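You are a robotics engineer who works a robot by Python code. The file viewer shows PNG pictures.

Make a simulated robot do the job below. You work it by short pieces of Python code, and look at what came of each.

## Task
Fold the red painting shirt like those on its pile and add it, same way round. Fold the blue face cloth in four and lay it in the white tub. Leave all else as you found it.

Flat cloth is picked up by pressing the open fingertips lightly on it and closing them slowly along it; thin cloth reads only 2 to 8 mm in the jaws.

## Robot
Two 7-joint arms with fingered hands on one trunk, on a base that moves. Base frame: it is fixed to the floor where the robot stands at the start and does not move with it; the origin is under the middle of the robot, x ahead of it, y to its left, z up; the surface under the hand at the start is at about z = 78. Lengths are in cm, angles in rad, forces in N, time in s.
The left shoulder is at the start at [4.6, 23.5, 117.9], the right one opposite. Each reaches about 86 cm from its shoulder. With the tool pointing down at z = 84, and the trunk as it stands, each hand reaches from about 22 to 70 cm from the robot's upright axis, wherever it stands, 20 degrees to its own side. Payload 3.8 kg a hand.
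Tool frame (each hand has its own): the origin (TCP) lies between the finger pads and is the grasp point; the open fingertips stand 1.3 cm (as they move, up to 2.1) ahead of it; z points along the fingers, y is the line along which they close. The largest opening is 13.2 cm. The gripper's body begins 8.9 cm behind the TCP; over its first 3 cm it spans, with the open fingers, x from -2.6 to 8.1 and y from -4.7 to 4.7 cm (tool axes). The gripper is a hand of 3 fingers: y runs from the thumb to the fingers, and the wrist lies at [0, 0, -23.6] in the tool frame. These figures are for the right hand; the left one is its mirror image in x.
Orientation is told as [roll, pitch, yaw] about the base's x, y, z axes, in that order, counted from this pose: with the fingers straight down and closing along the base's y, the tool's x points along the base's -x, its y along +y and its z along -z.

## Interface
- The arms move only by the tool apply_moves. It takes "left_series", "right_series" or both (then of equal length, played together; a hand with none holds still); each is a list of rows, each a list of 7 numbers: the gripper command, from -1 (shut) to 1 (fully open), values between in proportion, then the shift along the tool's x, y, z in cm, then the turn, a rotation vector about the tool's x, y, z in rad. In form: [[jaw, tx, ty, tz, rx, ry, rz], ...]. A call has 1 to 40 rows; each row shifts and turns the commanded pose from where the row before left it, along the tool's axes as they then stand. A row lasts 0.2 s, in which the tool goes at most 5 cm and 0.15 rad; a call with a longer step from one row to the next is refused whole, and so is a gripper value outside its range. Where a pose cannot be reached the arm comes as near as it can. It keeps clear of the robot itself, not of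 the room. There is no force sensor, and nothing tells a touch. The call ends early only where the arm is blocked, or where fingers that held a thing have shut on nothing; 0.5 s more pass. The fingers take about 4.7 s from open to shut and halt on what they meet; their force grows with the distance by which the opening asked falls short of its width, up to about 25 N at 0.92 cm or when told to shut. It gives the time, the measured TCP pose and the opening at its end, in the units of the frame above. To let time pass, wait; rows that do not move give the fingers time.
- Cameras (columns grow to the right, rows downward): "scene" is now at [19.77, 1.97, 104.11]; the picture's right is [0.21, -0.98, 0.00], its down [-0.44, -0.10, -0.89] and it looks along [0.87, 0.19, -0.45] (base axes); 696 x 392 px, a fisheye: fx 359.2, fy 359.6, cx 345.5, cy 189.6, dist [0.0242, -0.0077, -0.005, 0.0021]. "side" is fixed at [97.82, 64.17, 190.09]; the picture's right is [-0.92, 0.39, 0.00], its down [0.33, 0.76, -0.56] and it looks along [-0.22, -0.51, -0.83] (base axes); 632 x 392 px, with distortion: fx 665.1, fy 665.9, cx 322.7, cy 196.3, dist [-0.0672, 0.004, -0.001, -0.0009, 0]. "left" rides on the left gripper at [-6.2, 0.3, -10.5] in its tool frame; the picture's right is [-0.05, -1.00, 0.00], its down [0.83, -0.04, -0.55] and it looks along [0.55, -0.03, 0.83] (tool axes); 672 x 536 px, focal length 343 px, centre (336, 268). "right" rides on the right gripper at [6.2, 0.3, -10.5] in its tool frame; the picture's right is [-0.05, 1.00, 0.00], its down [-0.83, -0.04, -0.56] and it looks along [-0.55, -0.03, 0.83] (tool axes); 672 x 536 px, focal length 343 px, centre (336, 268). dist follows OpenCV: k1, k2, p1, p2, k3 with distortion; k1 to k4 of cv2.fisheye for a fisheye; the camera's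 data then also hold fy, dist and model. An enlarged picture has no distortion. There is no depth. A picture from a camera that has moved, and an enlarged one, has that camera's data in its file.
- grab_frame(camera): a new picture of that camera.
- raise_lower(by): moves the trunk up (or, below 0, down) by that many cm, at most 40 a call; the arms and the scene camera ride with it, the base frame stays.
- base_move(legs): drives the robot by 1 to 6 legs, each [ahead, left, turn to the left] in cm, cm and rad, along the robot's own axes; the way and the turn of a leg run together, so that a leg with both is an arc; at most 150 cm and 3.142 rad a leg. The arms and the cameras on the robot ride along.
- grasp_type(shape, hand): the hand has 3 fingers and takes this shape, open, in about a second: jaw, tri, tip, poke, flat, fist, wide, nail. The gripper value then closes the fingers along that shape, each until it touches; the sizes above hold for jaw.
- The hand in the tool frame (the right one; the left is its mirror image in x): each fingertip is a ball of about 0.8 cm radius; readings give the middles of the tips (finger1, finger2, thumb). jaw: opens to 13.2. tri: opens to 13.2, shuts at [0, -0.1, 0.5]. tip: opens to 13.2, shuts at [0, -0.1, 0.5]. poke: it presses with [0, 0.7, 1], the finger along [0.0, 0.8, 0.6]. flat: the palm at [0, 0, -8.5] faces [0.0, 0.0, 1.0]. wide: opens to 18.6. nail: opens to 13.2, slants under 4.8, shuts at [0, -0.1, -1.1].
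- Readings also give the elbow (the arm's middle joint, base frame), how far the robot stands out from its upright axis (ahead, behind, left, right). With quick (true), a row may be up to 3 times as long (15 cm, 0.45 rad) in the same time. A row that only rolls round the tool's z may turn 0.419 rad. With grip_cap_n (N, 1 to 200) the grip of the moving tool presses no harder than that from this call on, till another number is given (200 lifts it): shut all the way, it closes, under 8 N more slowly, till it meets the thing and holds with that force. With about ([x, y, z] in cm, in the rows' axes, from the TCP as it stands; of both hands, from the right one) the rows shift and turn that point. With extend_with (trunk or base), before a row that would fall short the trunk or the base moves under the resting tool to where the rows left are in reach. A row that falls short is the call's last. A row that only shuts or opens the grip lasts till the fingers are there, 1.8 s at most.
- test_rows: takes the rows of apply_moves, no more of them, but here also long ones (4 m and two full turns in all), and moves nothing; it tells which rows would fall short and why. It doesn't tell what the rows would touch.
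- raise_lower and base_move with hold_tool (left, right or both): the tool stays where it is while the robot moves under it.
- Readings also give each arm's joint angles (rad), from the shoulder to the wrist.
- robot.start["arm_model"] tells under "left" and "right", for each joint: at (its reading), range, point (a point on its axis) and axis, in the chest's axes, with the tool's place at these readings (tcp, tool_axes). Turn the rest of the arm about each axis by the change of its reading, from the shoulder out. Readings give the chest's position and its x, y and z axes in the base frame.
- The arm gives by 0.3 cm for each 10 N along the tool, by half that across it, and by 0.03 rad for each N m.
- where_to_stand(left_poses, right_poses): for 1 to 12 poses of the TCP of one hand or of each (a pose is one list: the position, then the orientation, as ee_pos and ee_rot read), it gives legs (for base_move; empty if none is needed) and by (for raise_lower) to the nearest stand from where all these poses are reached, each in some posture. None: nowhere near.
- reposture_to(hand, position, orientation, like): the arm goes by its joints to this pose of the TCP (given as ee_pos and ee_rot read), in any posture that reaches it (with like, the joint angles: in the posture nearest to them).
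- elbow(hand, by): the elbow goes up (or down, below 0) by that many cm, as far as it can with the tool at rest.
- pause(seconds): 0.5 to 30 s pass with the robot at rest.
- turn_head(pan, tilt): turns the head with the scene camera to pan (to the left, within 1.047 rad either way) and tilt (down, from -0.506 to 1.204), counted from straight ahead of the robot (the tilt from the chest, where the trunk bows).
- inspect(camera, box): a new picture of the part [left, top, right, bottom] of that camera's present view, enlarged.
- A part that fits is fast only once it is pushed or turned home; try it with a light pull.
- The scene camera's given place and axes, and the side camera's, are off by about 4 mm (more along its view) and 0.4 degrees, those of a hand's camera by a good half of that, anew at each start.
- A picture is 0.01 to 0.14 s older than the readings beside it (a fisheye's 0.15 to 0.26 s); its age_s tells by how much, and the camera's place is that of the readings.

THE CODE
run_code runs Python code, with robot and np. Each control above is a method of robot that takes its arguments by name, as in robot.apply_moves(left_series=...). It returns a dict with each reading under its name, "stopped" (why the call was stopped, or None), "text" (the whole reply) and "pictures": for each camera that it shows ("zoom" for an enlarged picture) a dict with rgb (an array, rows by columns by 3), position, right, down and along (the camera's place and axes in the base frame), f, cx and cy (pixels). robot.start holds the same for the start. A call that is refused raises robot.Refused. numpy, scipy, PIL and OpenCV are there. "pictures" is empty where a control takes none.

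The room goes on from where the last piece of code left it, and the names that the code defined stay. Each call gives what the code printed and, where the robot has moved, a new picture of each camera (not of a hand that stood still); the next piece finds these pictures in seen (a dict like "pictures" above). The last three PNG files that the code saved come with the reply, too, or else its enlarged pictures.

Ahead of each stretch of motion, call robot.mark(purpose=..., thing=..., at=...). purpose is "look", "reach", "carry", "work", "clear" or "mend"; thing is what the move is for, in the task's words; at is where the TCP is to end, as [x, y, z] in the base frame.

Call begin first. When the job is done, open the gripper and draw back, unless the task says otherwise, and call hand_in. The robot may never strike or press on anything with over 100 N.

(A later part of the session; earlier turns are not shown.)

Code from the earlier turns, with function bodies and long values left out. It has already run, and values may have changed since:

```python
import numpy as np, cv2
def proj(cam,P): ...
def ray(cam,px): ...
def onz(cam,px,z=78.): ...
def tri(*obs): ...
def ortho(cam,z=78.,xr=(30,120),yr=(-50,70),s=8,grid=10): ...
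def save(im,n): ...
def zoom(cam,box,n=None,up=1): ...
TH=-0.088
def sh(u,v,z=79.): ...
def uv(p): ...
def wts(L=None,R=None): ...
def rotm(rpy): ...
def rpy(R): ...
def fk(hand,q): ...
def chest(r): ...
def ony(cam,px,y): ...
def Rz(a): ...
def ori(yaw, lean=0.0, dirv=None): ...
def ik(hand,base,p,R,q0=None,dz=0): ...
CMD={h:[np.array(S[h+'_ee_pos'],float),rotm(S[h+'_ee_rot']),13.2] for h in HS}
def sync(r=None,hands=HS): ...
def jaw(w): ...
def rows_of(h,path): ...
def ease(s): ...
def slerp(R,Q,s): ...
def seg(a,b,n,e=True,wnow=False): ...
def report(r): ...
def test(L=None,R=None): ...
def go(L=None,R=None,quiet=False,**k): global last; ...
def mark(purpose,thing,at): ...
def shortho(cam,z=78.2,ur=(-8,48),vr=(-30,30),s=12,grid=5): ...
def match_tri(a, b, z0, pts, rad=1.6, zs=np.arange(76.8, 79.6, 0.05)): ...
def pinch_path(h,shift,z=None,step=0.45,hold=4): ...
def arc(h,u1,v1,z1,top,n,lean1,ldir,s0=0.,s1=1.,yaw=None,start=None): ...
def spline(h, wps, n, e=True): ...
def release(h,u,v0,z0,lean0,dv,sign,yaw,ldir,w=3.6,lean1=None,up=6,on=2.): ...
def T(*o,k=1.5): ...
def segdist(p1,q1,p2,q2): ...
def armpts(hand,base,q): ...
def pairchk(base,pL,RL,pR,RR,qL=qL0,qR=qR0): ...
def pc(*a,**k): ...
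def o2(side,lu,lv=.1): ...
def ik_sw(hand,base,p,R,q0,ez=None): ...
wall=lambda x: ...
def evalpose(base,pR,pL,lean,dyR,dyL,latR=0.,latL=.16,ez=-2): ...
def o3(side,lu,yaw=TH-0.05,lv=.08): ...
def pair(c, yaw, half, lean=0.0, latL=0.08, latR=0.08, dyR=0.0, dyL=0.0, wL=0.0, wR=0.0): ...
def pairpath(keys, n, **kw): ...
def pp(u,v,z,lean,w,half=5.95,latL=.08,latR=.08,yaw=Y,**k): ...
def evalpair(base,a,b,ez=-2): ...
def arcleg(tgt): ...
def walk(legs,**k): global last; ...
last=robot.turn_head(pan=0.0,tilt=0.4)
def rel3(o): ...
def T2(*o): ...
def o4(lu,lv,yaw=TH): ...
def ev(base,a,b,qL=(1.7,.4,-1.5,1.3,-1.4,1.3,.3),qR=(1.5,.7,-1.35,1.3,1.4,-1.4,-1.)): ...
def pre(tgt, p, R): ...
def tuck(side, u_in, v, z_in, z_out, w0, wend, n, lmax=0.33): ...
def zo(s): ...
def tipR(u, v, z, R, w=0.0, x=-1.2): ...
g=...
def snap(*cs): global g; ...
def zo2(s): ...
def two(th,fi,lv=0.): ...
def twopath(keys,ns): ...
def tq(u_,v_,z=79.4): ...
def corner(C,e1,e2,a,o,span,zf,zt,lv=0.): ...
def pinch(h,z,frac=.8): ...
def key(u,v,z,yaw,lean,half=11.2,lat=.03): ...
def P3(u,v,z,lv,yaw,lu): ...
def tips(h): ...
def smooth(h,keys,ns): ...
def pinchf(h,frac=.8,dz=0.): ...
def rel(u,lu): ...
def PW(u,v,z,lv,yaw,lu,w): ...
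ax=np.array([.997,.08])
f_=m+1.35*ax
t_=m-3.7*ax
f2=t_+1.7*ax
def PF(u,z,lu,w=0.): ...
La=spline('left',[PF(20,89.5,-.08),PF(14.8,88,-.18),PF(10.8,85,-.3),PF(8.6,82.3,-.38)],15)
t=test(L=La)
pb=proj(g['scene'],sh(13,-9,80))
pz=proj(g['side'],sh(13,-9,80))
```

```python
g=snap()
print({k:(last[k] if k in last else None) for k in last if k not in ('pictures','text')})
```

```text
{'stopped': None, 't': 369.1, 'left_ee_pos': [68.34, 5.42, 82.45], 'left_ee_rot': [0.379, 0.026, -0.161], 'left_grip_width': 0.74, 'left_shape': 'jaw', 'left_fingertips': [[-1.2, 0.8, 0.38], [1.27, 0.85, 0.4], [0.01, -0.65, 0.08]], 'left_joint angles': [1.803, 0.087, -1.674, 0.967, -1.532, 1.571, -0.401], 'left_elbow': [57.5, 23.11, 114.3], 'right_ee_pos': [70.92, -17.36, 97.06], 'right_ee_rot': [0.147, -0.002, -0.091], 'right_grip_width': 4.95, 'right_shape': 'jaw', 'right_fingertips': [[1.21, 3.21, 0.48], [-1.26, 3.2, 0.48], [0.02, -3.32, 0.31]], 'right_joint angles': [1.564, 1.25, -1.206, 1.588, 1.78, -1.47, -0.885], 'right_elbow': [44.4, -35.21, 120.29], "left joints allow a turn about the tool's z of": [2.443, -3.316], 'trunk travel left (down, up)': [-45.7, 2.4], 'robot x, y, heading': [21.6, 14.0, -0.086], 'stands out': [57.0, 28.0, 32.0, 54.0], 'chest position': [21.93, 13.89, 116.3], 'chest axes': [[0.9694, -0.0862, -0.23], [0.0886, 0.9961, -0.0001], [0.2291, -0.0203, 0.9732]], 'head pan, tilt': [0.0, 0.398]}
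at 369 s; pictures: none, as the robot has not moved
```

```python
g=snap()
def box_of(cam,pts,m=10):
    q=proj(cam,np.array(pts)); return [int(max(0,q[:,0].min()-m)),int(max(0,q[:,1].min()-m)),int(q[:,0].max()+m),int(q[:,1].max()+m)]
pts=[sh(2,-20,78),sh(25,-20,78),sh(25,2,78),sh(2,2,78),sh(8,-9,88)]
zoom('scene',box_of(g['scene'],pts),'a.png')
zoom('side',box_of(g['side'],pts),'b.png')
save(g['right']['rgb'],'c.png')
```

```text
Traceback (most recent call last):
  File "code159", line 5, in <module>
    zoom('scene',box_of(g['scene'],pts),'a.png')
                        ~^^^^^^^^^
TypeError: 'NoneType' object is not subscriptable
at 369 s; pictures: none, as the robot has not moved
```

```python
g={}
snap()
print(g.keys())
pts=[sh(2,-20,78),sh(25,-20,78),sh(25,2,78),sh(2,2,78),sh(8,-9,88)]
zoom('scene',box_of(g['scene'],pts),'a.png')
zoom('side',box_of(g['side'],pts),'b.png')
save(g['right']['rgb'],'c.png')
```

```text
dict_keys(['scene', 'side', 'left', 'right'])
Traceback (most recent call last):
  File "code160", line 5, in <module>
    zoom('scene',box_of(g['scene'],pts),'a.png')
    ~~~~^^^^^^^^^^^^^^^^^^^^^^^^^^^^^^^^^^^^^^^^
  File "code3", line 4, in zoom
    r=robot.inspect(camera=cam,box=box)['pictures']['zoom']
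      ~~~~~~~~~~~~~^^^^^^^^^^^^^^^^^^^^
Refused: 414 is not a number from 0 to 392
at 369 s; pictures: none, as the robot has not moved
```

```python
def box_of(cam,pts,m=10):
    q=proj(cam,np.array(pts)); Hh,Ww=cam['rgb'].shape[:2]
    return [int(max(0,q[:,0].min()-m)),int(max(0,q[:,1].min()-m)),int(min(Ww,q[:,0].max()+m)),int(min(Hh,q[:,1].max()+m))]
print(box_of(g['scene'],pts),box_of(g['side'],pts))
zs=zoom('scene',box_of(g['scene'],pts),'a.png')
zd=zoom('side',box_of(g['side'],pts),'b.png')
save(g['right']['rgb'],'c.png')
```

```text
[193, 231, 484, 392] [267, 187, 436, 341]
at 369 s; pictures: a.png, b.png, c.png
```

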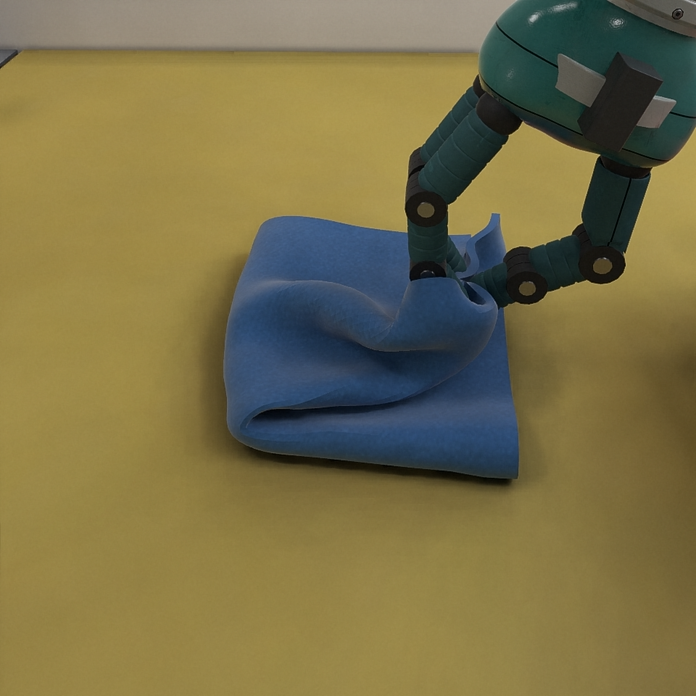

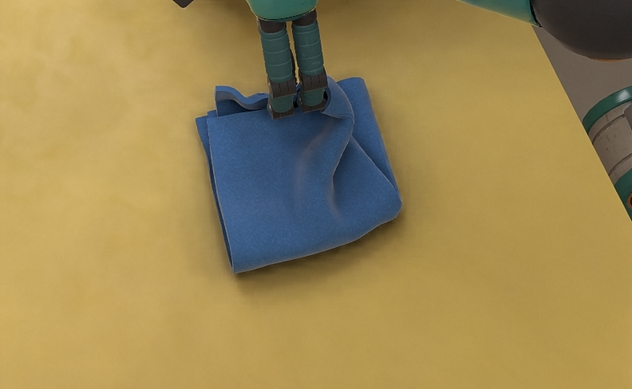

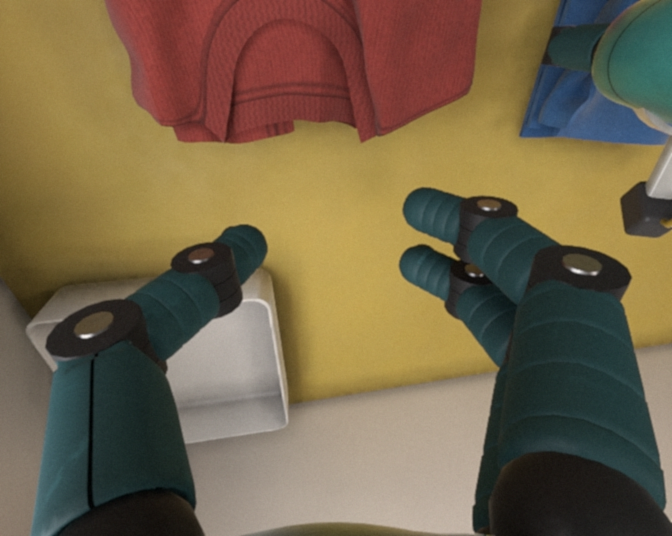

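```python
save(g['left']['rgb'],'c.png')
pts2=[sh(5,-16,78),sh(14,-16,78),sh(14,-2,78),sh(5,-2,78),sh(8,-9,86)]
zoom('scene',box_of(g['scene'],pts2,5),'a.png')
zoom('side',box_of(g['side'],pts2,5),'b.png')
print(tips('left'))
```

```text
[np.float64(7.98007389110384), np.float64(-9.519927490417219), np.float64(81.56782688143137), np.float64(9.55375453046182), np.float64(-9.384072510380712), np.float64(82.19637494618787)]
at 369 s; pictures: c.png, a.png, b.png
```

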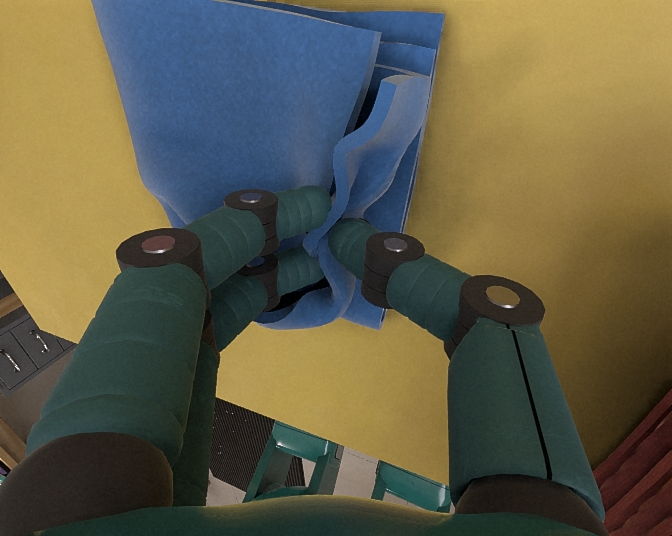

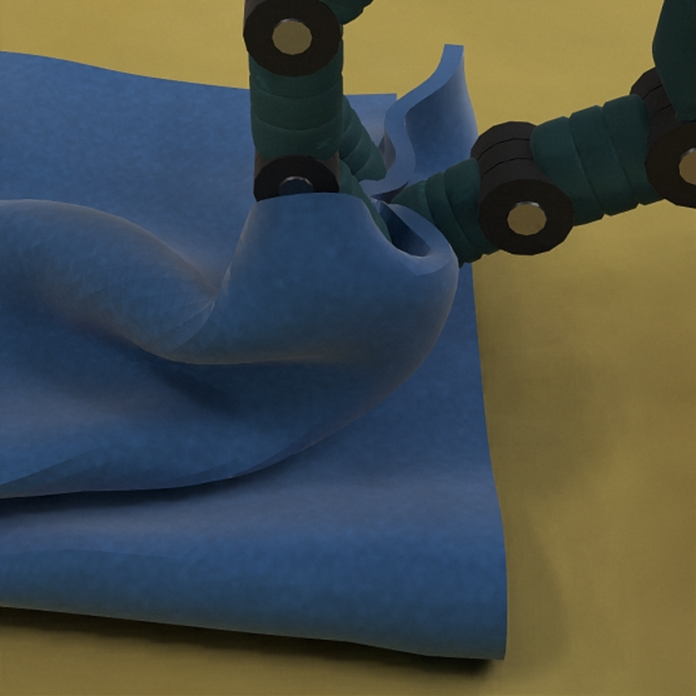

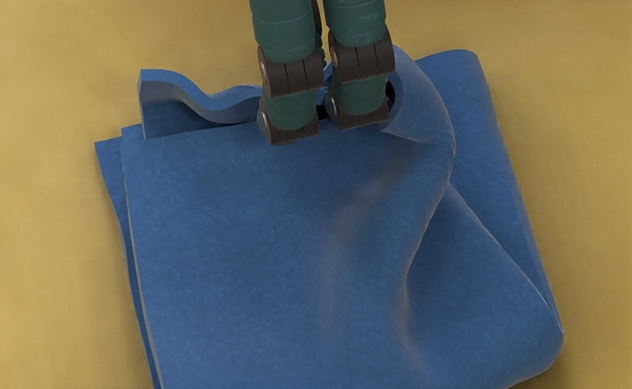

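```python
p0,R0,w0=CMD['left']; print(uv(p0),p0,w0)
tgt=(sh(6.7,-10.0,81.7),o4(-0.42,0,TH-.08),w0)
L=seg(tuple(CMD['left']),tgt,6)
t=test(L)
if 'every row' in t['text']:
    mark('work','blue face cloth',tgt[0]); go(L)
    snap()
    pts=[sh(2,-18,78),sh(23,-18,78),sh(23,0,78),sh(2,0,78),sh(8,-9,86)]
    zoom('scene',box_of(g['scene'],pts,3),'a.png'); zoom('side',box_of(g['side'],pts,3),'b.png')
```

```text
[ 8.6  -9.45] [68.34  5.5  82.3 ] 0.0
left hand would fall short: row 5 (row 5: the arm is stretched; short by 0.4 cm and 0.07 rad; the last pose is in reach with the trunk moved by -5.0 cm; with extend_with the robot looks for a place from which the rows are in reach)
left fingertips at the last pose, as now bent (base frame): [[69.1, 4.0, 81.9], [66.8, 4.7, 82.2], [67.4, 3.2, 81.2]]
at 369 s; pictures: scene, side
```

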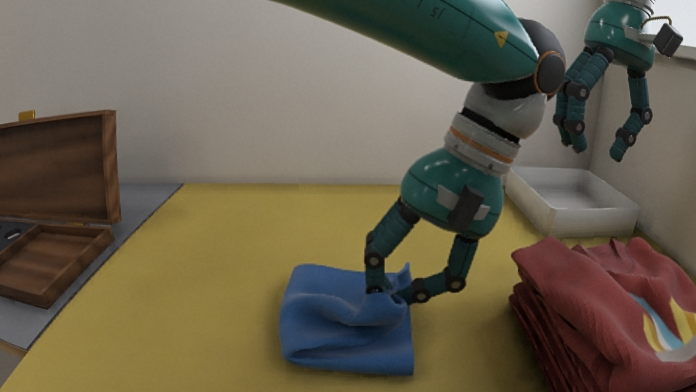

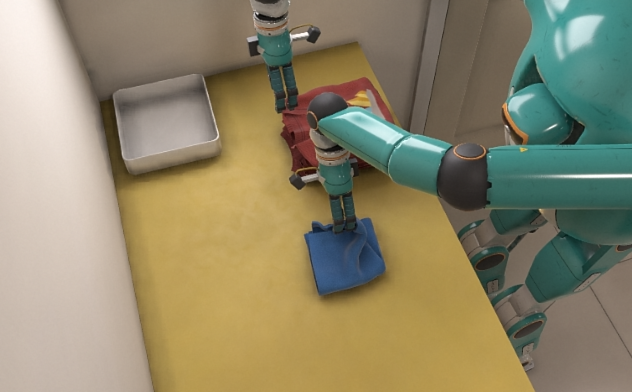

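```python
for lu in (-0.38,-0.34,-0.30):
    tgt=(sh(6.7,-10.0,81.7),o4(lu,0,TH-.08),w0)
    L=seg(tuple(CMD['left']),tgt,6)
    t=test(L)
    if 'every row' in t['text']: break
print(lu)
if 'every row' in t['text']:
    mark('work','blue face cloth',tgt[0]); go(L)
    snap()
    pts=[sh(2,-18,78),sh(23,-18,78),sh(23,0,78),sh(2,0,78),sh(8,-9,86)]
    zoom('scene',box_of(g['scene'],pts,3),'a.png'); zoom('side',box_of(g['side'],pts,3),'b.png')
```

```text
left hand would fall short: row 5 (row 5: joint 2 at its end (1 is at the shoulder); short by 0.4 cm and 0.07 rad; the last pose is in reach with the trunk moved by -15.0 cm; with extend_with the robot looks for a place from which the rows are in reach)
left fingertips at the last pose, as now bent (base frame): [[69.1, 4.0, 81.9], [66.8, 4.7, 82.2], [67.4, 3.2, 81.2]]
every row is in reach
left fingertips at the last pose, as now bent (base frame): [[69.1, 4.0, 81.9], [66.8, 4.8, 82.2], [67.4, 3.2, 81.3]]
-0.34
t 370.8 stopped None base [21.6, 14.0, -0.086] chest [21.94, 13.89, 116.3] out [57.0, 28.0, 32.0, 54.0]
  left [67.57  3.97 81.94] err [-0.06  0.32  0.24] rot err [ 32.5  -0.8 -14.2] w 0.7 elbow [48.01, 12.6, 109.0] q [ 1.75 -0.38 -1.83  0.23 -1.61  1.76 -0.83] 
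      tips [[-1.2, 0.8, 0.38], [1.27, 0.85, 0.4], [0.01, -0.65, 0.08]]
  right [ 70.92 -17.36  97.05] err [0.13 0.05 0.05] rot err [ 37.8  -1.3 -16.7] w 4.95 elbow [44.4, -35.21, 120.29] q [ 1.56  1.25 -1.21  1.59  1.78 -1.47 -0.89] 
      tips [[1.21, 3.21, 0.48], [-1.26, 3.2, 0.48], [0.02, -3.32, 0.31]]
at 371 s; pictures: scene, left, side, a.png, b.png
```

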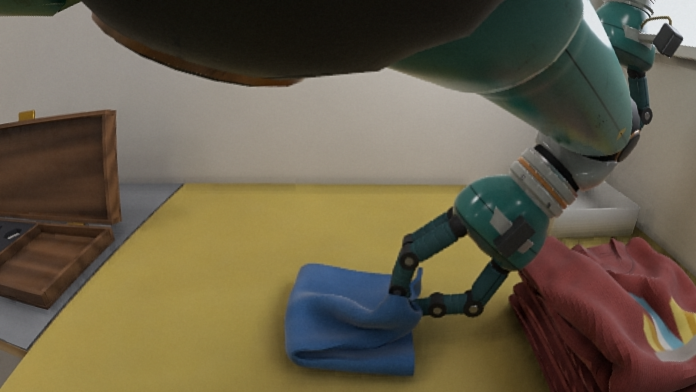

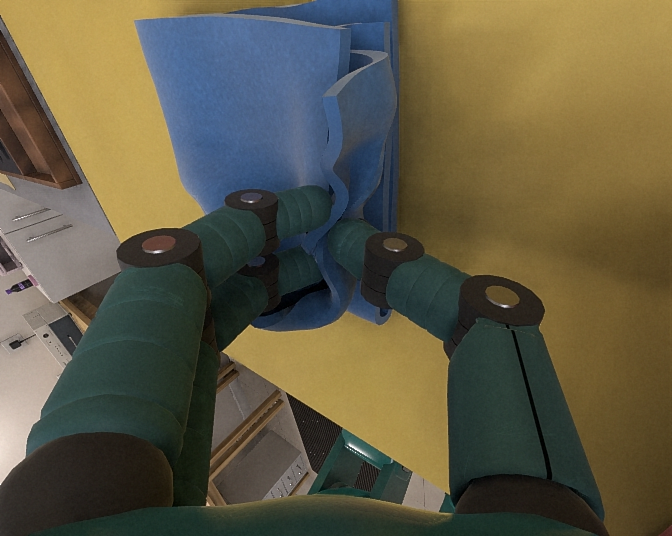

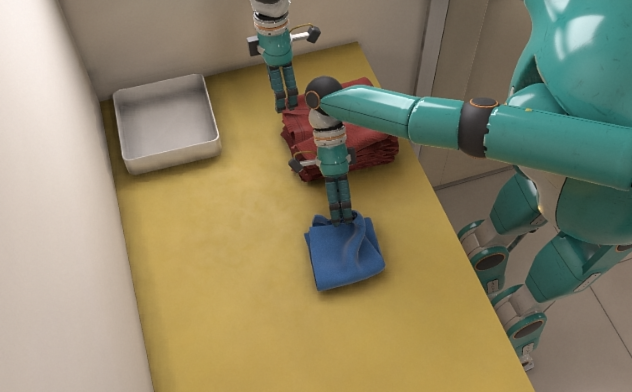

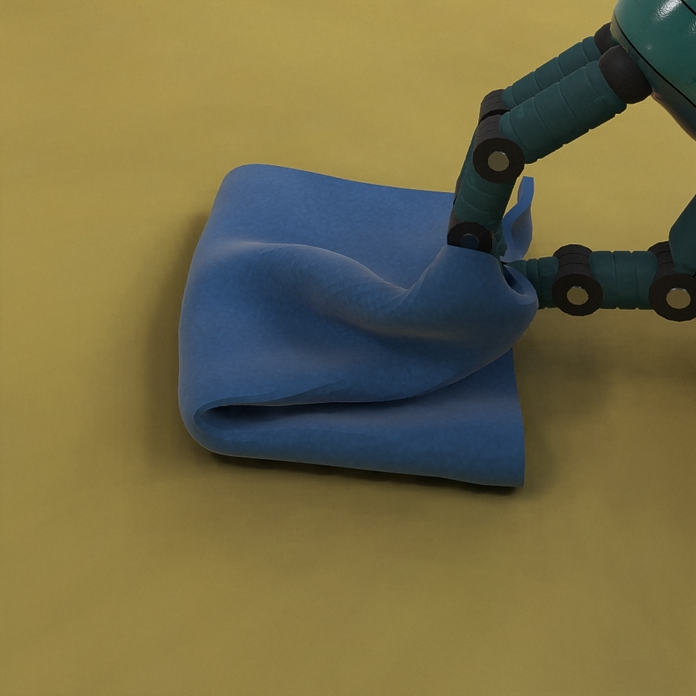

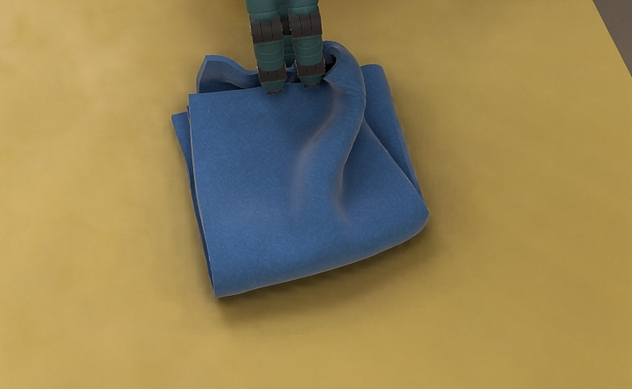

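```python
R0=np.diag([-1.,1,-1])
report(last); print(last['left_ee_rot'], CMD['left'])
snap()
pts=[sh(-26,-28,78),sh(8,-28,78),sh(8,-3,78),sh(-26,-3,78),sh(0,-9,96)]
zoom('side',box_of(g['side'],pts,3),'b.png')
zoom('scene',[420,150,696,392],'a.png')
```

```text
t 370.8 stopped None base [21.6, 14.0, -0.086] chest [21.94, 13.89, 116.3] out [57.0, 28.0, 32.0, 54.0]
  left [67.57  3.97 81.94] err [-0.06  0.32  0.24] rot err [-5.5 -0.   2.5] w 0.7 elbow [48.01, 12.6, 109.0] q [ 1.75 -0.38 -1.83  0.23 -1.61  1.76 -0.83] 
      tips [[-1.2, 0.8, 0.38], [1.27, 0.85, 0.4], [0.01, -0.65, 0.08]]
  right [ 70.92 -17.36  97.05] err [0.13 0.05 0.05] rot err [-0.3 -0.2 -0.3] w 4.95 elbow [44.4, -35.21, 120.29] q [ 1.56  1.25 -1.21  1.59  1.78 -1.47 -0.89] 
      tips [[1.21, 3.21, 0.48], [-1.26, 3.2, 0.48], [0.02, -3.32, 0.31]]
[0.658, 0.092, -0.288] [array([67.63,  3.65, 81.7 ]), array([[-0.95,  0.3 ,  0.12],
       [ 0.3 ,  0.7 ,  0.65],
       [ 0.11,  0.65, -0.75]]), np.float64(0.0)]
at 371 s; pictures: b.png, a.png
```

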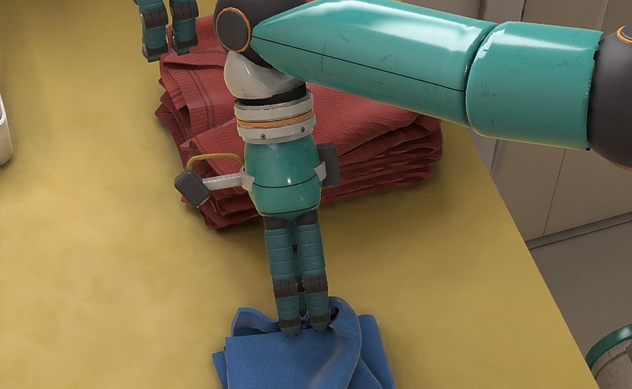

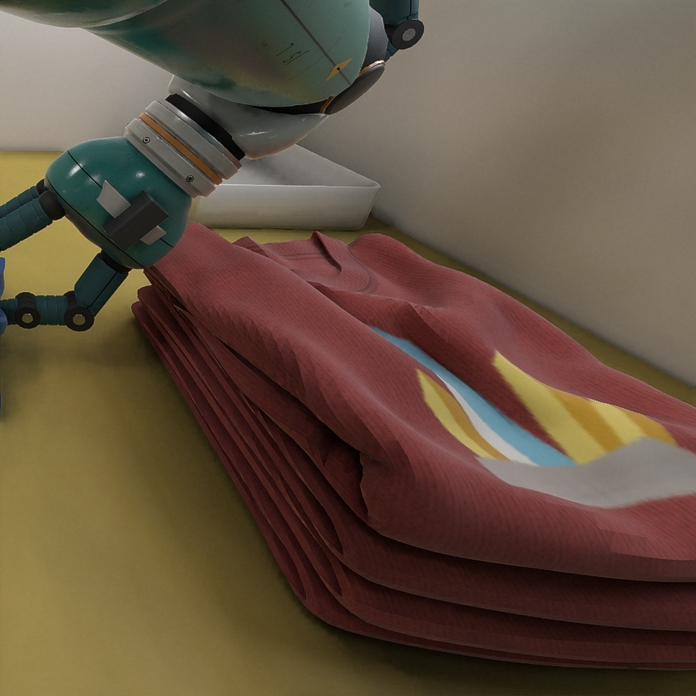

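```python
sync(hands=('left',))
print(uv(CMD['left'][0]),CMD['left'])
kA=(sh(6.6,-11.0,81.7),o4(-0.40,0,TH-.16),1.8)
kB=(sh(5.6,-12.6,81.7),o4(-0.15,0,TH-.10),2.0)
kC=(sh(4.6,-13.6,84.0),o4(-0.08,0,TH-.08),2.0)
kD=(sh(5.5,-13.6,88.5),o4(0.0,0,TH-.08),2.0)
Lp=seg(tuple(CMD['left']),kA,4,e=False,wnow=True)+seg(kA,kB,4,e=False)+seg(kB,kC,3,e=False)+seg(kC,kD,3,e=False)
tt=test(Lp)
print(np.abs(np.array(rows_of('left',Lp))[:,4:]).max())
if 'every row' in tt['text']:
    mark('clear','blue face cloth',kD[0]); go(Lp)
    snap()
    bx=[sh(2,-18,78),sh(23,-18,78),sh(23,0,78),sh(2,0,78),sh(8,-9,86)]
    zoom('scene',box_of(g['scene'],bx,3),'a.png'); zoom('side',box_of(g['side'],bx,3),'b.png')
```

```text
[  7.01 -10.09] [array([67.57,  3.97, 81.94]), array([[-0.95,  0.28,  0.1 ],
       [ 0.28,  0.74,  0.61],
       [ 0.09,  0.61, -0.79]]), np.float64(0.0)]
every row is in reach
left fingertips at the last pose, as now bent (base frame): [[65.3, 3.3, 88.2], [63.0, 3.7, 88.2], [63.9, 2.1, 88.5]]
0.06663668161527116
t 374.1 stopped None base [21.6, 14.0, -0.086] chest [21.94, 13.89, 116.3] out [57.0, 28.0, 30.0, 54.0]
  left [64.01  2.73 88.54] err [ 0.07 -0.04  0.04] rot err [-0.4  0.3  0.1] w 2.11 elbow [60.41, 31.91, 118.31] q [ 1.82  0.4  -1.5   1.49 -1.51  1.35 -0.19] 
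      tips [[-1.14, 1.82, 0.52], [1.15, 1.82, 0.52], [0.03, -1.89, 0.44]]
  right [ 70.92 -17.37  97.03] err [0.13 0.04 0.03] rot err [-0.3  0.  -0.3] w 4.95 elbow [44.4, -35.21, 120.29] q [ 1.56  1.25 -1.21  1.59  1.78 -1.47 -0.89] 
      tips [[1.21, 3.21, 0.48], [-1.26, 3.2, 0.48], [0.02, -3.32, 0.31]]
at 374 s; pictures: scene, left, side, a.png, b.png
```

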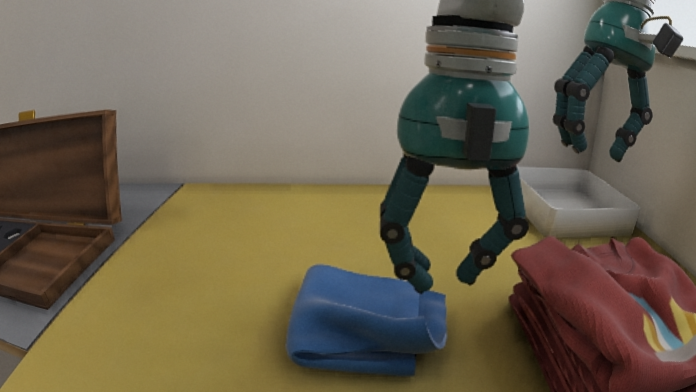

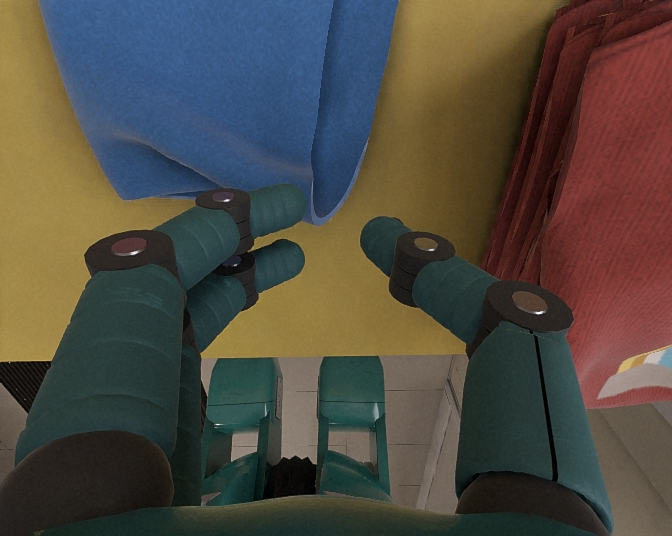

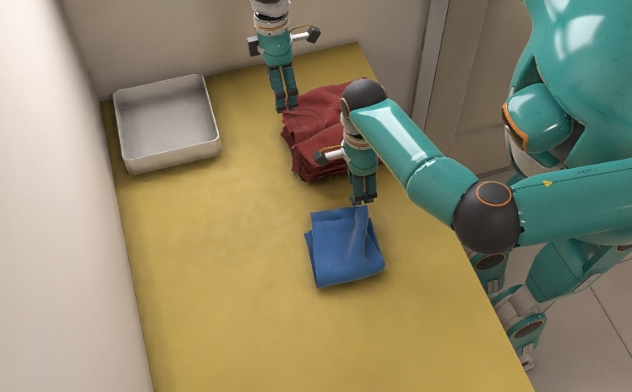

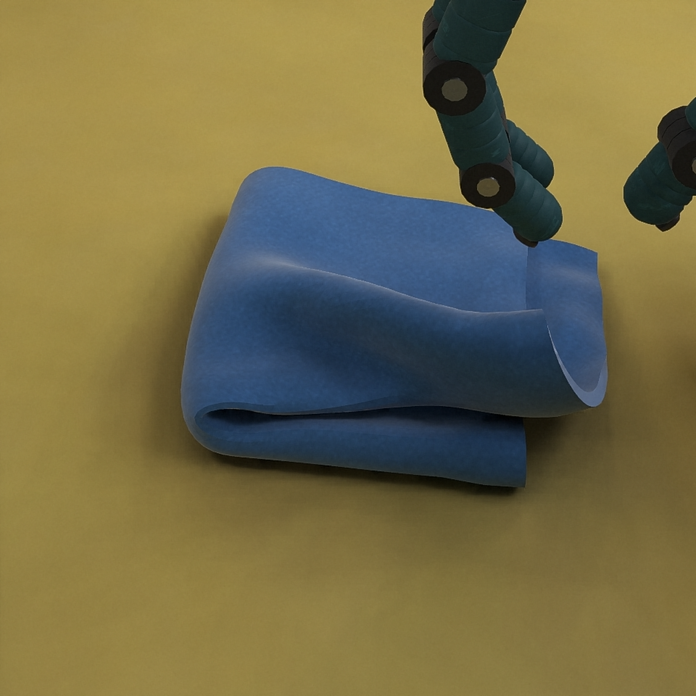

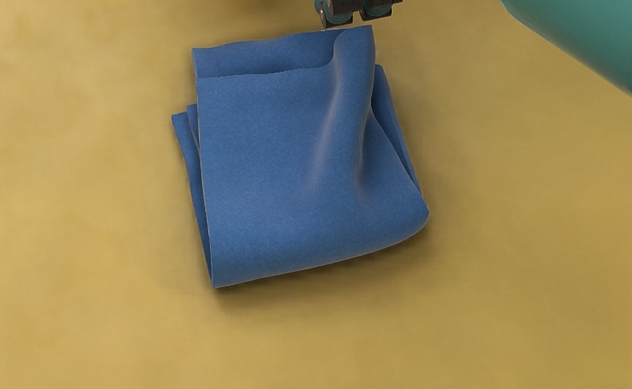

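```python
zd=zoom('side',box_of(g['side'],bx,3))
zs=zoom('scene',box_of(g['scene'],bx,3))
save(shortho(zd,79.2,(0,25),(-20,3),s=30,grid=2),'a.png')
save(shortho(zs,79.2,(0,25),(-20,3),s=30,grid=2),'b.png')
zoom('right',[480,0,672,160],'c.png')
```

```text
at 374 s; pictures: a.png, b.png, c.png
```

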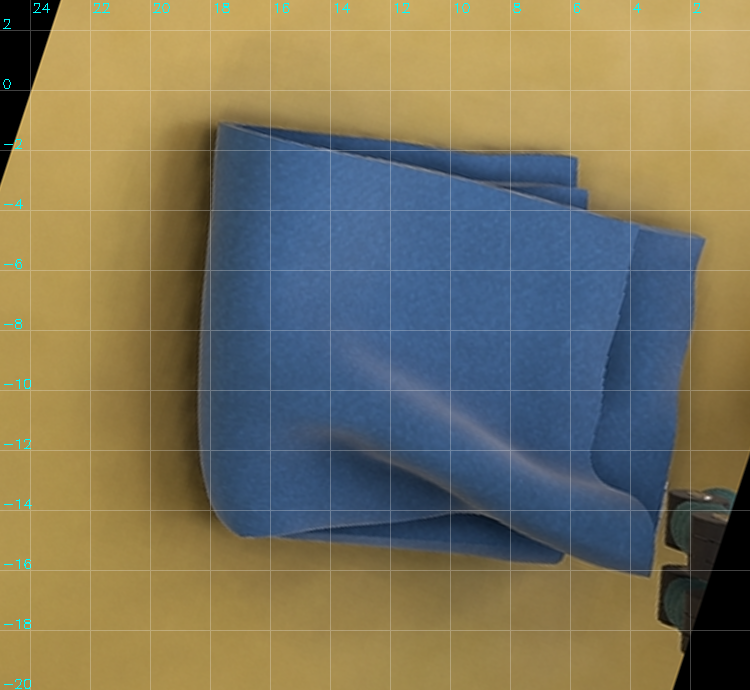

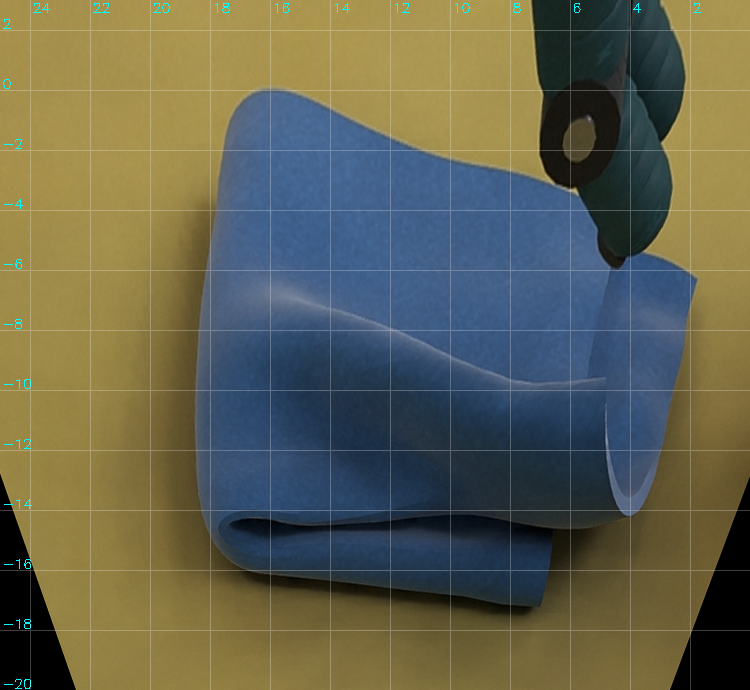

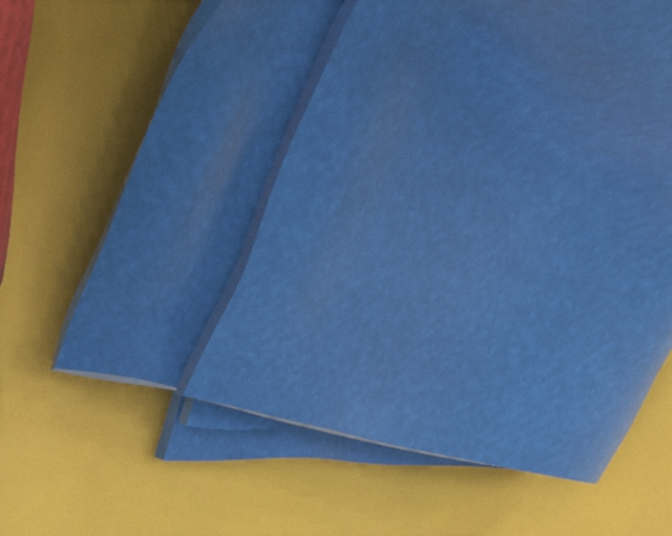

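```python
save(shortho(g['left'],78.6,(-8,22),(-20,3),s=26,grid=2),'a.png')
zr=zoom('right',[480,0,672,160])
save(shortho(zr,78.6,(-4,18),(-14,2),s=34,grid=2),'b.png')
print(uv(g['scene']['position']),g['scene']['position'],uv(g['left']['position']),g['left']['position'],uv(g['right']['position']),g['right']['position'])
```

```text
[ 12.88 -36.6 ] [ 41.67  12.15 104.62] [ 5.39 -7.34] [70.16  2.11 99.  ] [-15.16 -11.02] [ 64.69 -18.03 107.51]
at 374 s; pictures: a.png, b.png
```

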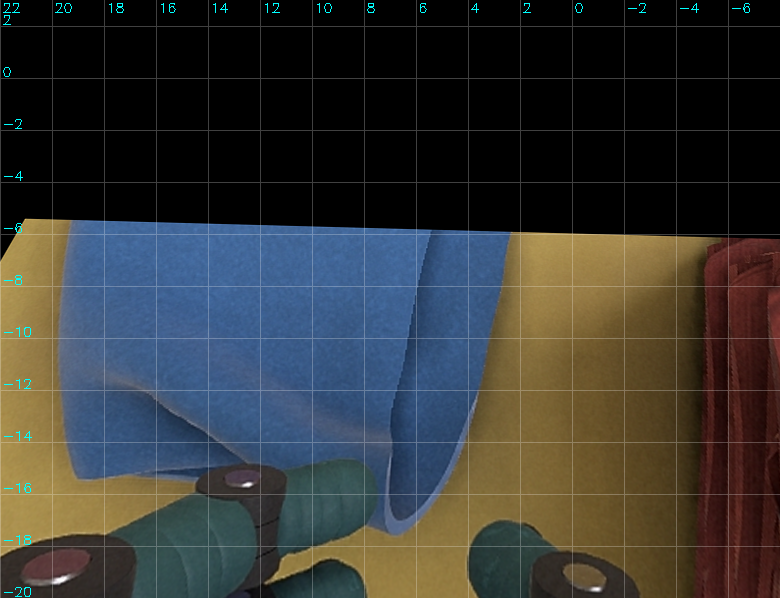

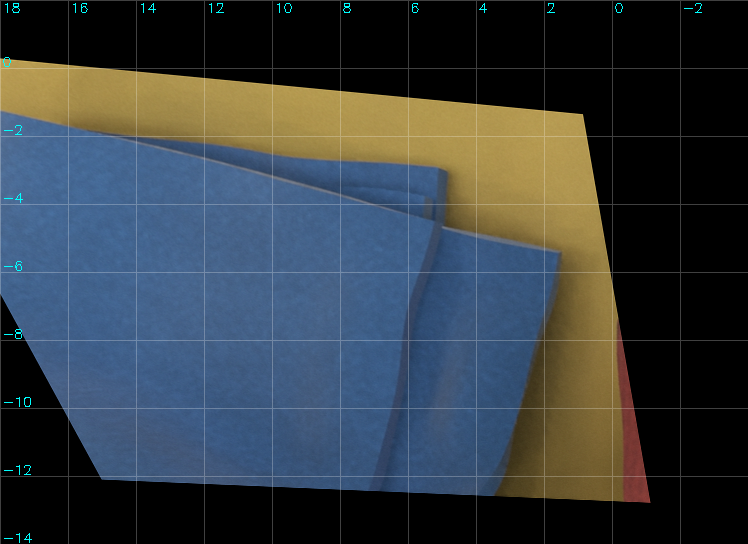

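```python
tb=[sh(-17,5,78),sh(-42,5,78),sh(-42,30,78),sh(-17,30,78),sh(-17,30,83),sh(-42,30,83),sh(-42,5,83),sh(-17,5,83)]
zts=zoom('side',box_of(g['side'],tb,2)); ztc=zoom('scene',box_of(g['scene'],tb,2),'c.png')
save(np.hstack([shortho(zts,82.4,(-44,-16),(4,32),s=22,grid=2),shortho(g['right'],82.4,(-44,-16),(4,32),s=22,grid=2)]),'a.png')
save(np.hstack([shortho(zts,78.2,(-44,-16),(4,32),s=22,grid=2),shortho(g['right'],78.2,(-44,-16),(4,32),s=22,grid=2)]),'b.png')
```

```text
at 374 s; pictures: c.png, a.png, b.png
```

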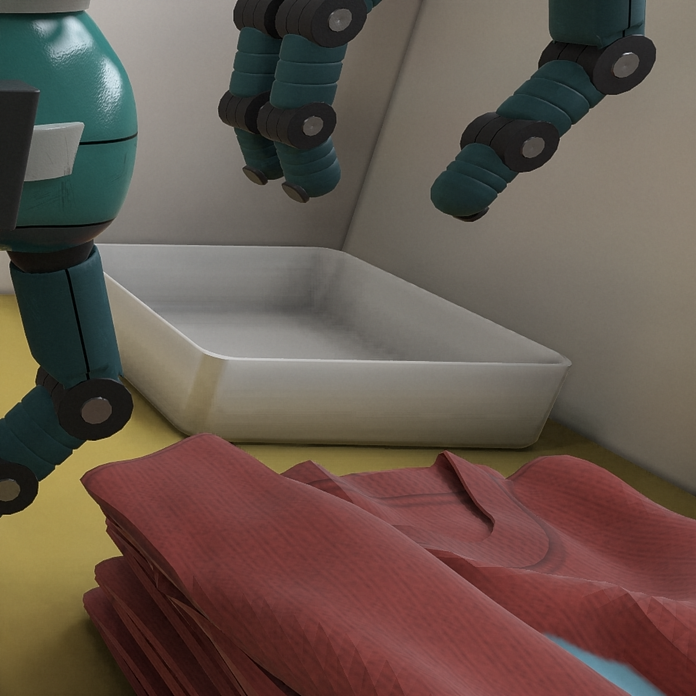

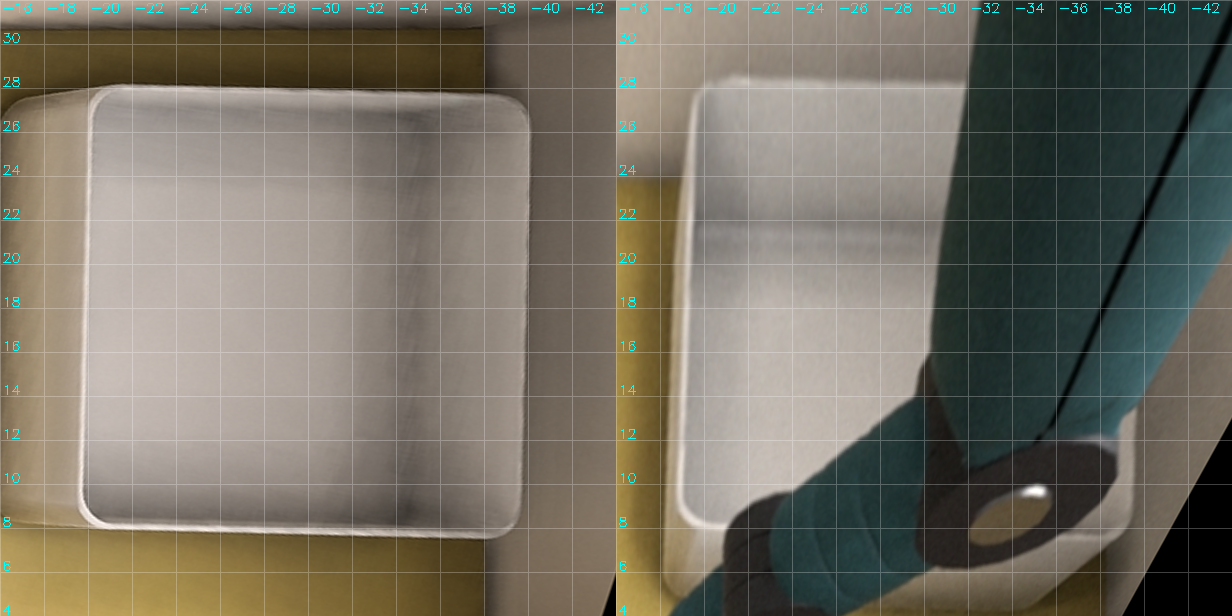

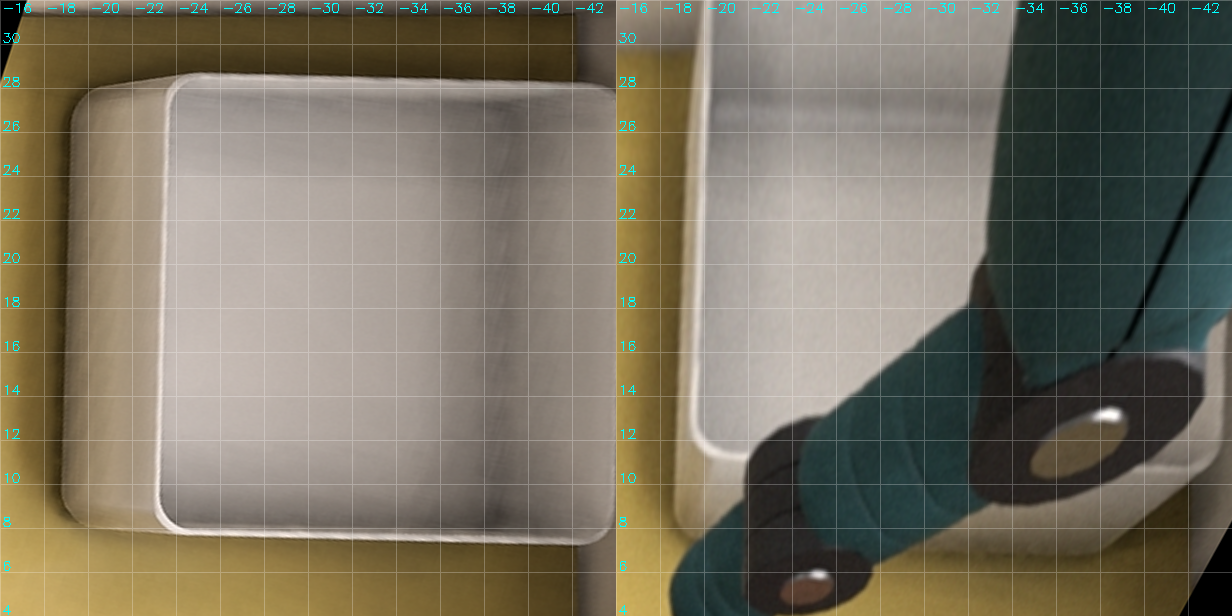

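```python
def ride(B,fw,lf,z,yaw=0.,lu=0.):
    D=Rz(B[2]); return np.array([B[0],B[1],0])+D@np.array([fw,lf,z]), Rz(B[2]+yaw)@R0
for B in [(37,6,-.45),(37,2,-.3),(37,-2,-.15),(37,0,-.45),(35,4,-.6),(37,10,-.45),(37,4,-.3)]:
    Lpk=ride(B,42,26,100)
    print(B)
    for nm,ps in (('+u',[(sh(-34,17.6,93),o4(.3,0,TH)),(sh(-26.3,17.6,84),o4(.55,0,TH))]),
                  ('-v',[(sh(-28.8,23,93),o4(0,-.3,TH+np.pi/2)),(sh(-28.8,15,84),o4(0,-.55,TH+np.pi/2))]),
                  ('-vflip',[(sh(-28.8,23,93),o4(0,-.3,TH-np.pi/2)),(sh(-28.8,15,84),o4(0,-.55,TH-np.pi/2))])):
        print('  ',nm,[ev(B,Lpk,p) for p in ps])
print([ (j['range']) for j in robot.start['arm_model']['right']['joints']] if 'joints' in robot.start['arm_model']['right'] else robot.start['arm_model']['right'])
```

```text
(37, 6, -0.45)
   +u [{'eL': 0.0, 'eR': 0.54, 'elR': 0.19, 'elL': 2.02, 'q7': -1.61, 'gap': 12.48, 'd': 41.48}, {'eL': 0.0, 'eR': 1.05, 'elR': 0.19, 'elL': 2.02, 'q7': -1.32, 'gap': 19.12, 'd': 34.88}]
   -v [{'eL': 0.0, 'eR': 0.75, 'elR': 0.62, 'elL': 2.02, 'q7': -2.97, 'gap': 5.23, 'd': 45.44}, {'eL': 0.0, 'eR': 0.0, 'elR': 1.44, 'elL': 2.02, 'q7': -2.47, 'gap': -6.35, 'd': 48.92}]
   -vflip [{'eL': 0.0, 'eR': 0.0, 'elR': 0.43, 'elL': 2.02, 'q7': 0.03, 'gap': 7.97, 'd': 44.66}, {'eL': 0.0, 'eR': 0.0, 'elR': 1.44, 'elL': 2.02, 'q7': 0.67, 'gap': -6.36, 'd': 48.92}]
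(37, 2, -0.3)
   +u [{'eL': 0.0, 'eR': 0.0, 'elR': 0.87, 'elL': 2.02, 'q7': -1.22, 'gap': -0.09, 'd': 48.05}, {'eL': 0.0, 'eR': 0.0, 'elR': 0.68, 'elL': 2.02, 'q7': -1.05, 'gap': 9.64, 'd': 39.87}]
   -v [{'eL': 0.0, 'eR': 0.0, 'elR': 0.99, 'elL': 2.02, 'q7': -2.73, 'gap': -2.75, 'd': 49.41}, {'eL': 0.0, 'eR': 0.0, 'elR': 1.67, 'elL': 2.02, 'q7': -2.25, 'gap': -11.52, 'd': 51.68}]
   -vflip [{'eL': 0.0, 'eR': 0.0, 'elR': 1.0, 'elL': 2.02, 'q7': 0.41, 'gap': -2.77, 'd': 49.41}, {'eL': 0.0, 'eR': 0.0, 'elR': 1.67, 'elL': 2.02, 'q7': 0.9, 'gap': -11.53, 'd': 51.68}]
(37, -2, -0.15)
   +u [{'eL': 0.0, 'eR': 0.0, 'elR': 1.2, 'elL': 2.02, 'q7': -0.99, 'gap': -6.62, 'd': 51.38}, {'eL': 0.0, 'eR': 0.0, 'elR': 1.0, 'elL': 2.02, 'q7': -0.83, 'gap': 3.26, 'd': 43.03}]
   -v [{'eL': 0.0, 'eR': 0.0, 'elR': 1.29, 'elL': 2.02, 'q7': -2.51, 'gap': -8.82, 'd': 52.67}, {'eL': 0.0, 'eR': 0.0, 'elR': 1.86, 'elL': 2.02, 'q7': -2.06, 'gap': -15.64, 'd': 54.16}]
   -vflip [{'eL': 0.0, 'eR': 0.0, 'elR': 1.29, 'elL': 2.02, 'q7': 0.64, 'gap': -8.84, 'd': 52.67}, {'eL': 0.0, 'eR': 0.0, 'elR': 1.86, 'elL': 2.02, 'q7': 1.08, 'gap': -15.65, 'd': 54.16}]
(37, 0, -0.45)
   +u [{'eL': 0.0, 'eR': 0.0, 'elR': 0.39, 'elL': 2.02, 'q7': -1.44, 'gap': 6.46, 'd': 38.06}, {'eL': 0.0, 'eR': 1.1, 'elR': 0.19, 'elL': 2.02, 'q7': -1.24, 'gap': 16.17, 'd': 30.65}]
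   -v [{'eL': 0.0, 'eR': 0.0, 'elR': 0.67, 'elL': 2.02, 'q7': -2.88, 'gap': 1.29, 'd': 40.16}, {'eL': 0.0, 'eR': 0.0, 'elR': 1.52, 'elL': 2.02, 'q7': -2.29, 'gap': -10.57, 'd': 43.61}]
   -vflip [{'eL': 0.0, 'eR': 0.0, 'elR': 0.67, 'elL': 2.02, 'q7': 0.27, 'gap': 1.26, 'd': 40.16}, {'eL': 0.0, 'eR': 0.0, 'elR': 1.52, 'elL': 2.02, 'q7': 0.86, 'gap': -10.58, 'd': 43.61}]
(35, 4, -0.6)
   +u [{'eL': 0.0, 'eR': 3.84, 'elR': 0.19, 'elL': 2.02, 'q7': -1.58, 'gap': 12.14, 'd': 32.64}, {'eL': 0.0, 'eR': 4.51, 'elR': 0.19, 'elL': 2.02, 'q7': -1.31, 'gap': 18.14, 'd': 27.27}]
   -v [{'eL': 0.0, 'eR': 3.6, 'elR': 0.45, 'elL': 2.02, 'q7': -2.97, 'gap': 7.91, 'd': 35.37}, {'eL': 0.0, 'eR': 0.0, 'elR': 1.14, 'elL': 2.02, 'q7': -2.6, 'gap': -3.22, 'd': 40.33}]
   -vflip [{'eL': 0.0, 'eR': 3.09, 'elR': 0.19, 'elL': 2.02, 'q7': -0.06, 'gap': 11.29, 'd': 34.13}, {'eL': 0.0, 'eR': 0.0, 'elR': 1.14, 'elL': 2.02, 'q7': 0.54, 'gap': -3.23, 'd': 40.33}]
(37, 10, -0.45)
   +u [{'eL': 0.0, 'eR': 1.24, 'elR': 0.19, 'elL': 2.02, 'q7': -1.67, 'gap': 14.53, 'd': 44.18}, {'eL': 0.0, 'eR': 1.22, 'elR': 0.19, 'elL': 2.02, 'q7': -1.37, 'gap': 21.07, 'd': 37.67}]
   -v [{'eL': 0.0, 'eR': 1.88, 'elR': 0.66, 'elL': 2.02, 'q7': -2.97, 'gap': 7.14, 'd': 48.82}, {'eL': 0.0, 'eR': 0.0, 'elR': 1.36, 'elL': 2.02, 'q7': -2.61, 'gap': -3.13, 'd': 52.55}]
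   -vflip [{'eL': 0.0, 'eR': 0.51, 'elR': 0.19, 'elL': 2.02, 'q7': -0.16, 'gap': 13.51, 'd': 45.58}, {'eL': 0.0, 'eR': 0.0, 'elR': 1.36, 'elL': 2.02, 'q7': 0.53, 'gap': -3.13, 'd': 52.55}]
(37, 4, -0.3)
   +u [{'eL': 0.0, 'eR': 0.0, 'elR': 0.83, 'elL': 2.02, 'q7': -1.28, 'gap': 1.47, 'd': 49.98}, {'eL': 0.0, 'eR': 0.0, 'elR': 0.68, 'elL': 2.02, 'q7': -1.08, 'gap': 10.46, 'd': 41.55}]
   -v [{'eL': 0.0, 'eR': 0.0, 'elR': 0.96, 'elL': 2.02, 'q7': -2.79, 'gap': -1.19, 'd': 51.37}, {'eL': 0.0, 'eR': 0.0, 'elR': 1.64, 'elL': 2.02, 'q7': -2.31, 'gap': -10.14, 'd': 53.52}]
   -vflip [{'eL': 0.0, 'eR': 0.0, 'elR': 0.96, 'elL': 2.02, 'q7': 0.35, 'gap': -1.21, 'd': 51.37}, {'eL': 0.0, 'eR': 0.0, 'elR': 1.64, 'elL': 2.02, 'q7': 0.84, 'gap': -10.15, 'd': 53.52}]
{'at': [1.38736, 0.64944, -0.77318, 1.29085, 1.19398, -1.83085, -0.78051], 'range': [[-1.15192, 2.96706], [-0.40143, 2.56563], [-2.56563, 2.56563], [0.03491, 2.51327], [-2.86234, 2.86234], [-2.00713, 2.00713], [-3.00197, 3.00197]], 'point': [[2.0, -17.39, 0.0], [4.01, -23.8, 1.59], [12.94, -27.45, 0.99], [34.87, -33.55, 0.87], [42.98, -28.76, 4.16], [55.25, -14.89, 12.31], [56.5, -14.91, 6.95]], 'axis': [[0.0, -0.9553, 0.2955], [-0.1824, -0.2906, -0.9393], [0.9238, -0.3777, -0.0626], [-0.1135, -0.4262, 0.8975], [0.6067, 0.6856, 0.4023], [0.6898, -0.7056, 0.1621], [0.2257, -0.0032, -0.9742]], 'slides': [False, False, False, False, False, False, False], 'tcp': [60.59, -14.96, -10.72], 'tool_axes': [[-0.9742, 0.0028, -0.2257], [0.0035, 1.0, -0.0024], [0.2257, -0.0032, -0.9742]]}
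at 374 s; pictures: none, as the robot has not moved
```

```python
Bn=last['robot x, y, heading']
pk=ride(Bn,42,26,100)
Lp=spline('left',[(sh(12,-14,93),o4(0.05,0,TH-.04),2.5),(pk[0],pk[1],4.0)],16)
hv=two((3.3,-8.2,83.0),(12.7,-8.2,85.5))
Rp=spline('right',[(sh(0,-7,94),o4(-.2,0,TH),6.5),hv],16)
Rp=[tuple(CMD['right'])]*2+Rp; Lp=Lp+[Lp[-1]]*2
print(hv[2],min(np.linalg.norm(a[0]-b[0]) for a,b in zip(Lp,Rp)))
print([round(ev(Bn,a[:2],b[:2])['gap'],1) for a,b in list(zip(Lp,Rp))[::3]])
tt=test(Lp,Rp)
if 'every row' in tt['text']:
    mark('reach','blue face cloth',hv[0]); go(Lp,Rp)
    snap()
    save(shortho(g['right'],78.6,(-4,24),(-20,3),s=28,grid=2),'a.png')
    zoom('scene',box_of(g['scene'],bx,3),'b.png')
```

```text
8.026767191621273 23.4433676992645
[0.7, 1.4, 3.3, 5.9, 8.3, 10.2]
every row is in reach
left fingertips at the last pose, as now bent (base frame): [[67.1, 38.0, 99.6], [64.7, 38.2, 99.6], [65.6, 34.4, 99.7]]
right fingertips at the last pose, as now bent (base frame): [[68.8, 8.1, 85.1], [71.1, 7.8, 85.1], [69.4, 1.5, 83.5]]
t 378.1 stopped None base [21.6, 14.0, -0.086] chest [22.0, 13.9, 116.21] out [53.0, 28.0, 56.0, 43.0]
  left [ 65.72  36.3  100.07] err [0.04 0.   0.07] rot err [0.4 0.1 0.2] w 3.94 elbow [48.9, 60.9, 125.52] q [ 1.77  1.44 -1.38  2.03 -1.34  1.49 -0.59] 
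      tips [[-1.15, 2.79, 0.51], [1.09, 2.76, 0.62], [0.03, -2.91, 0.39]]
  right [69.64  4.74 84.72] err [0.12 0.07 0.04] rot err [-0.3  0.2 -0.3] w 7.88 elbow [52.3, -25.49, 112.3] q [ 1.49  0.8  -1.31  1.64  1.54 -1.19 -0.45] 
      tips [[1.19, 4.64, 0.54], [-1.17, 4.62, 0.43], [-0.04, -4.9, 0.4]]
at 378 s; pictures: scene, right, left, side, a.png, b.png
```

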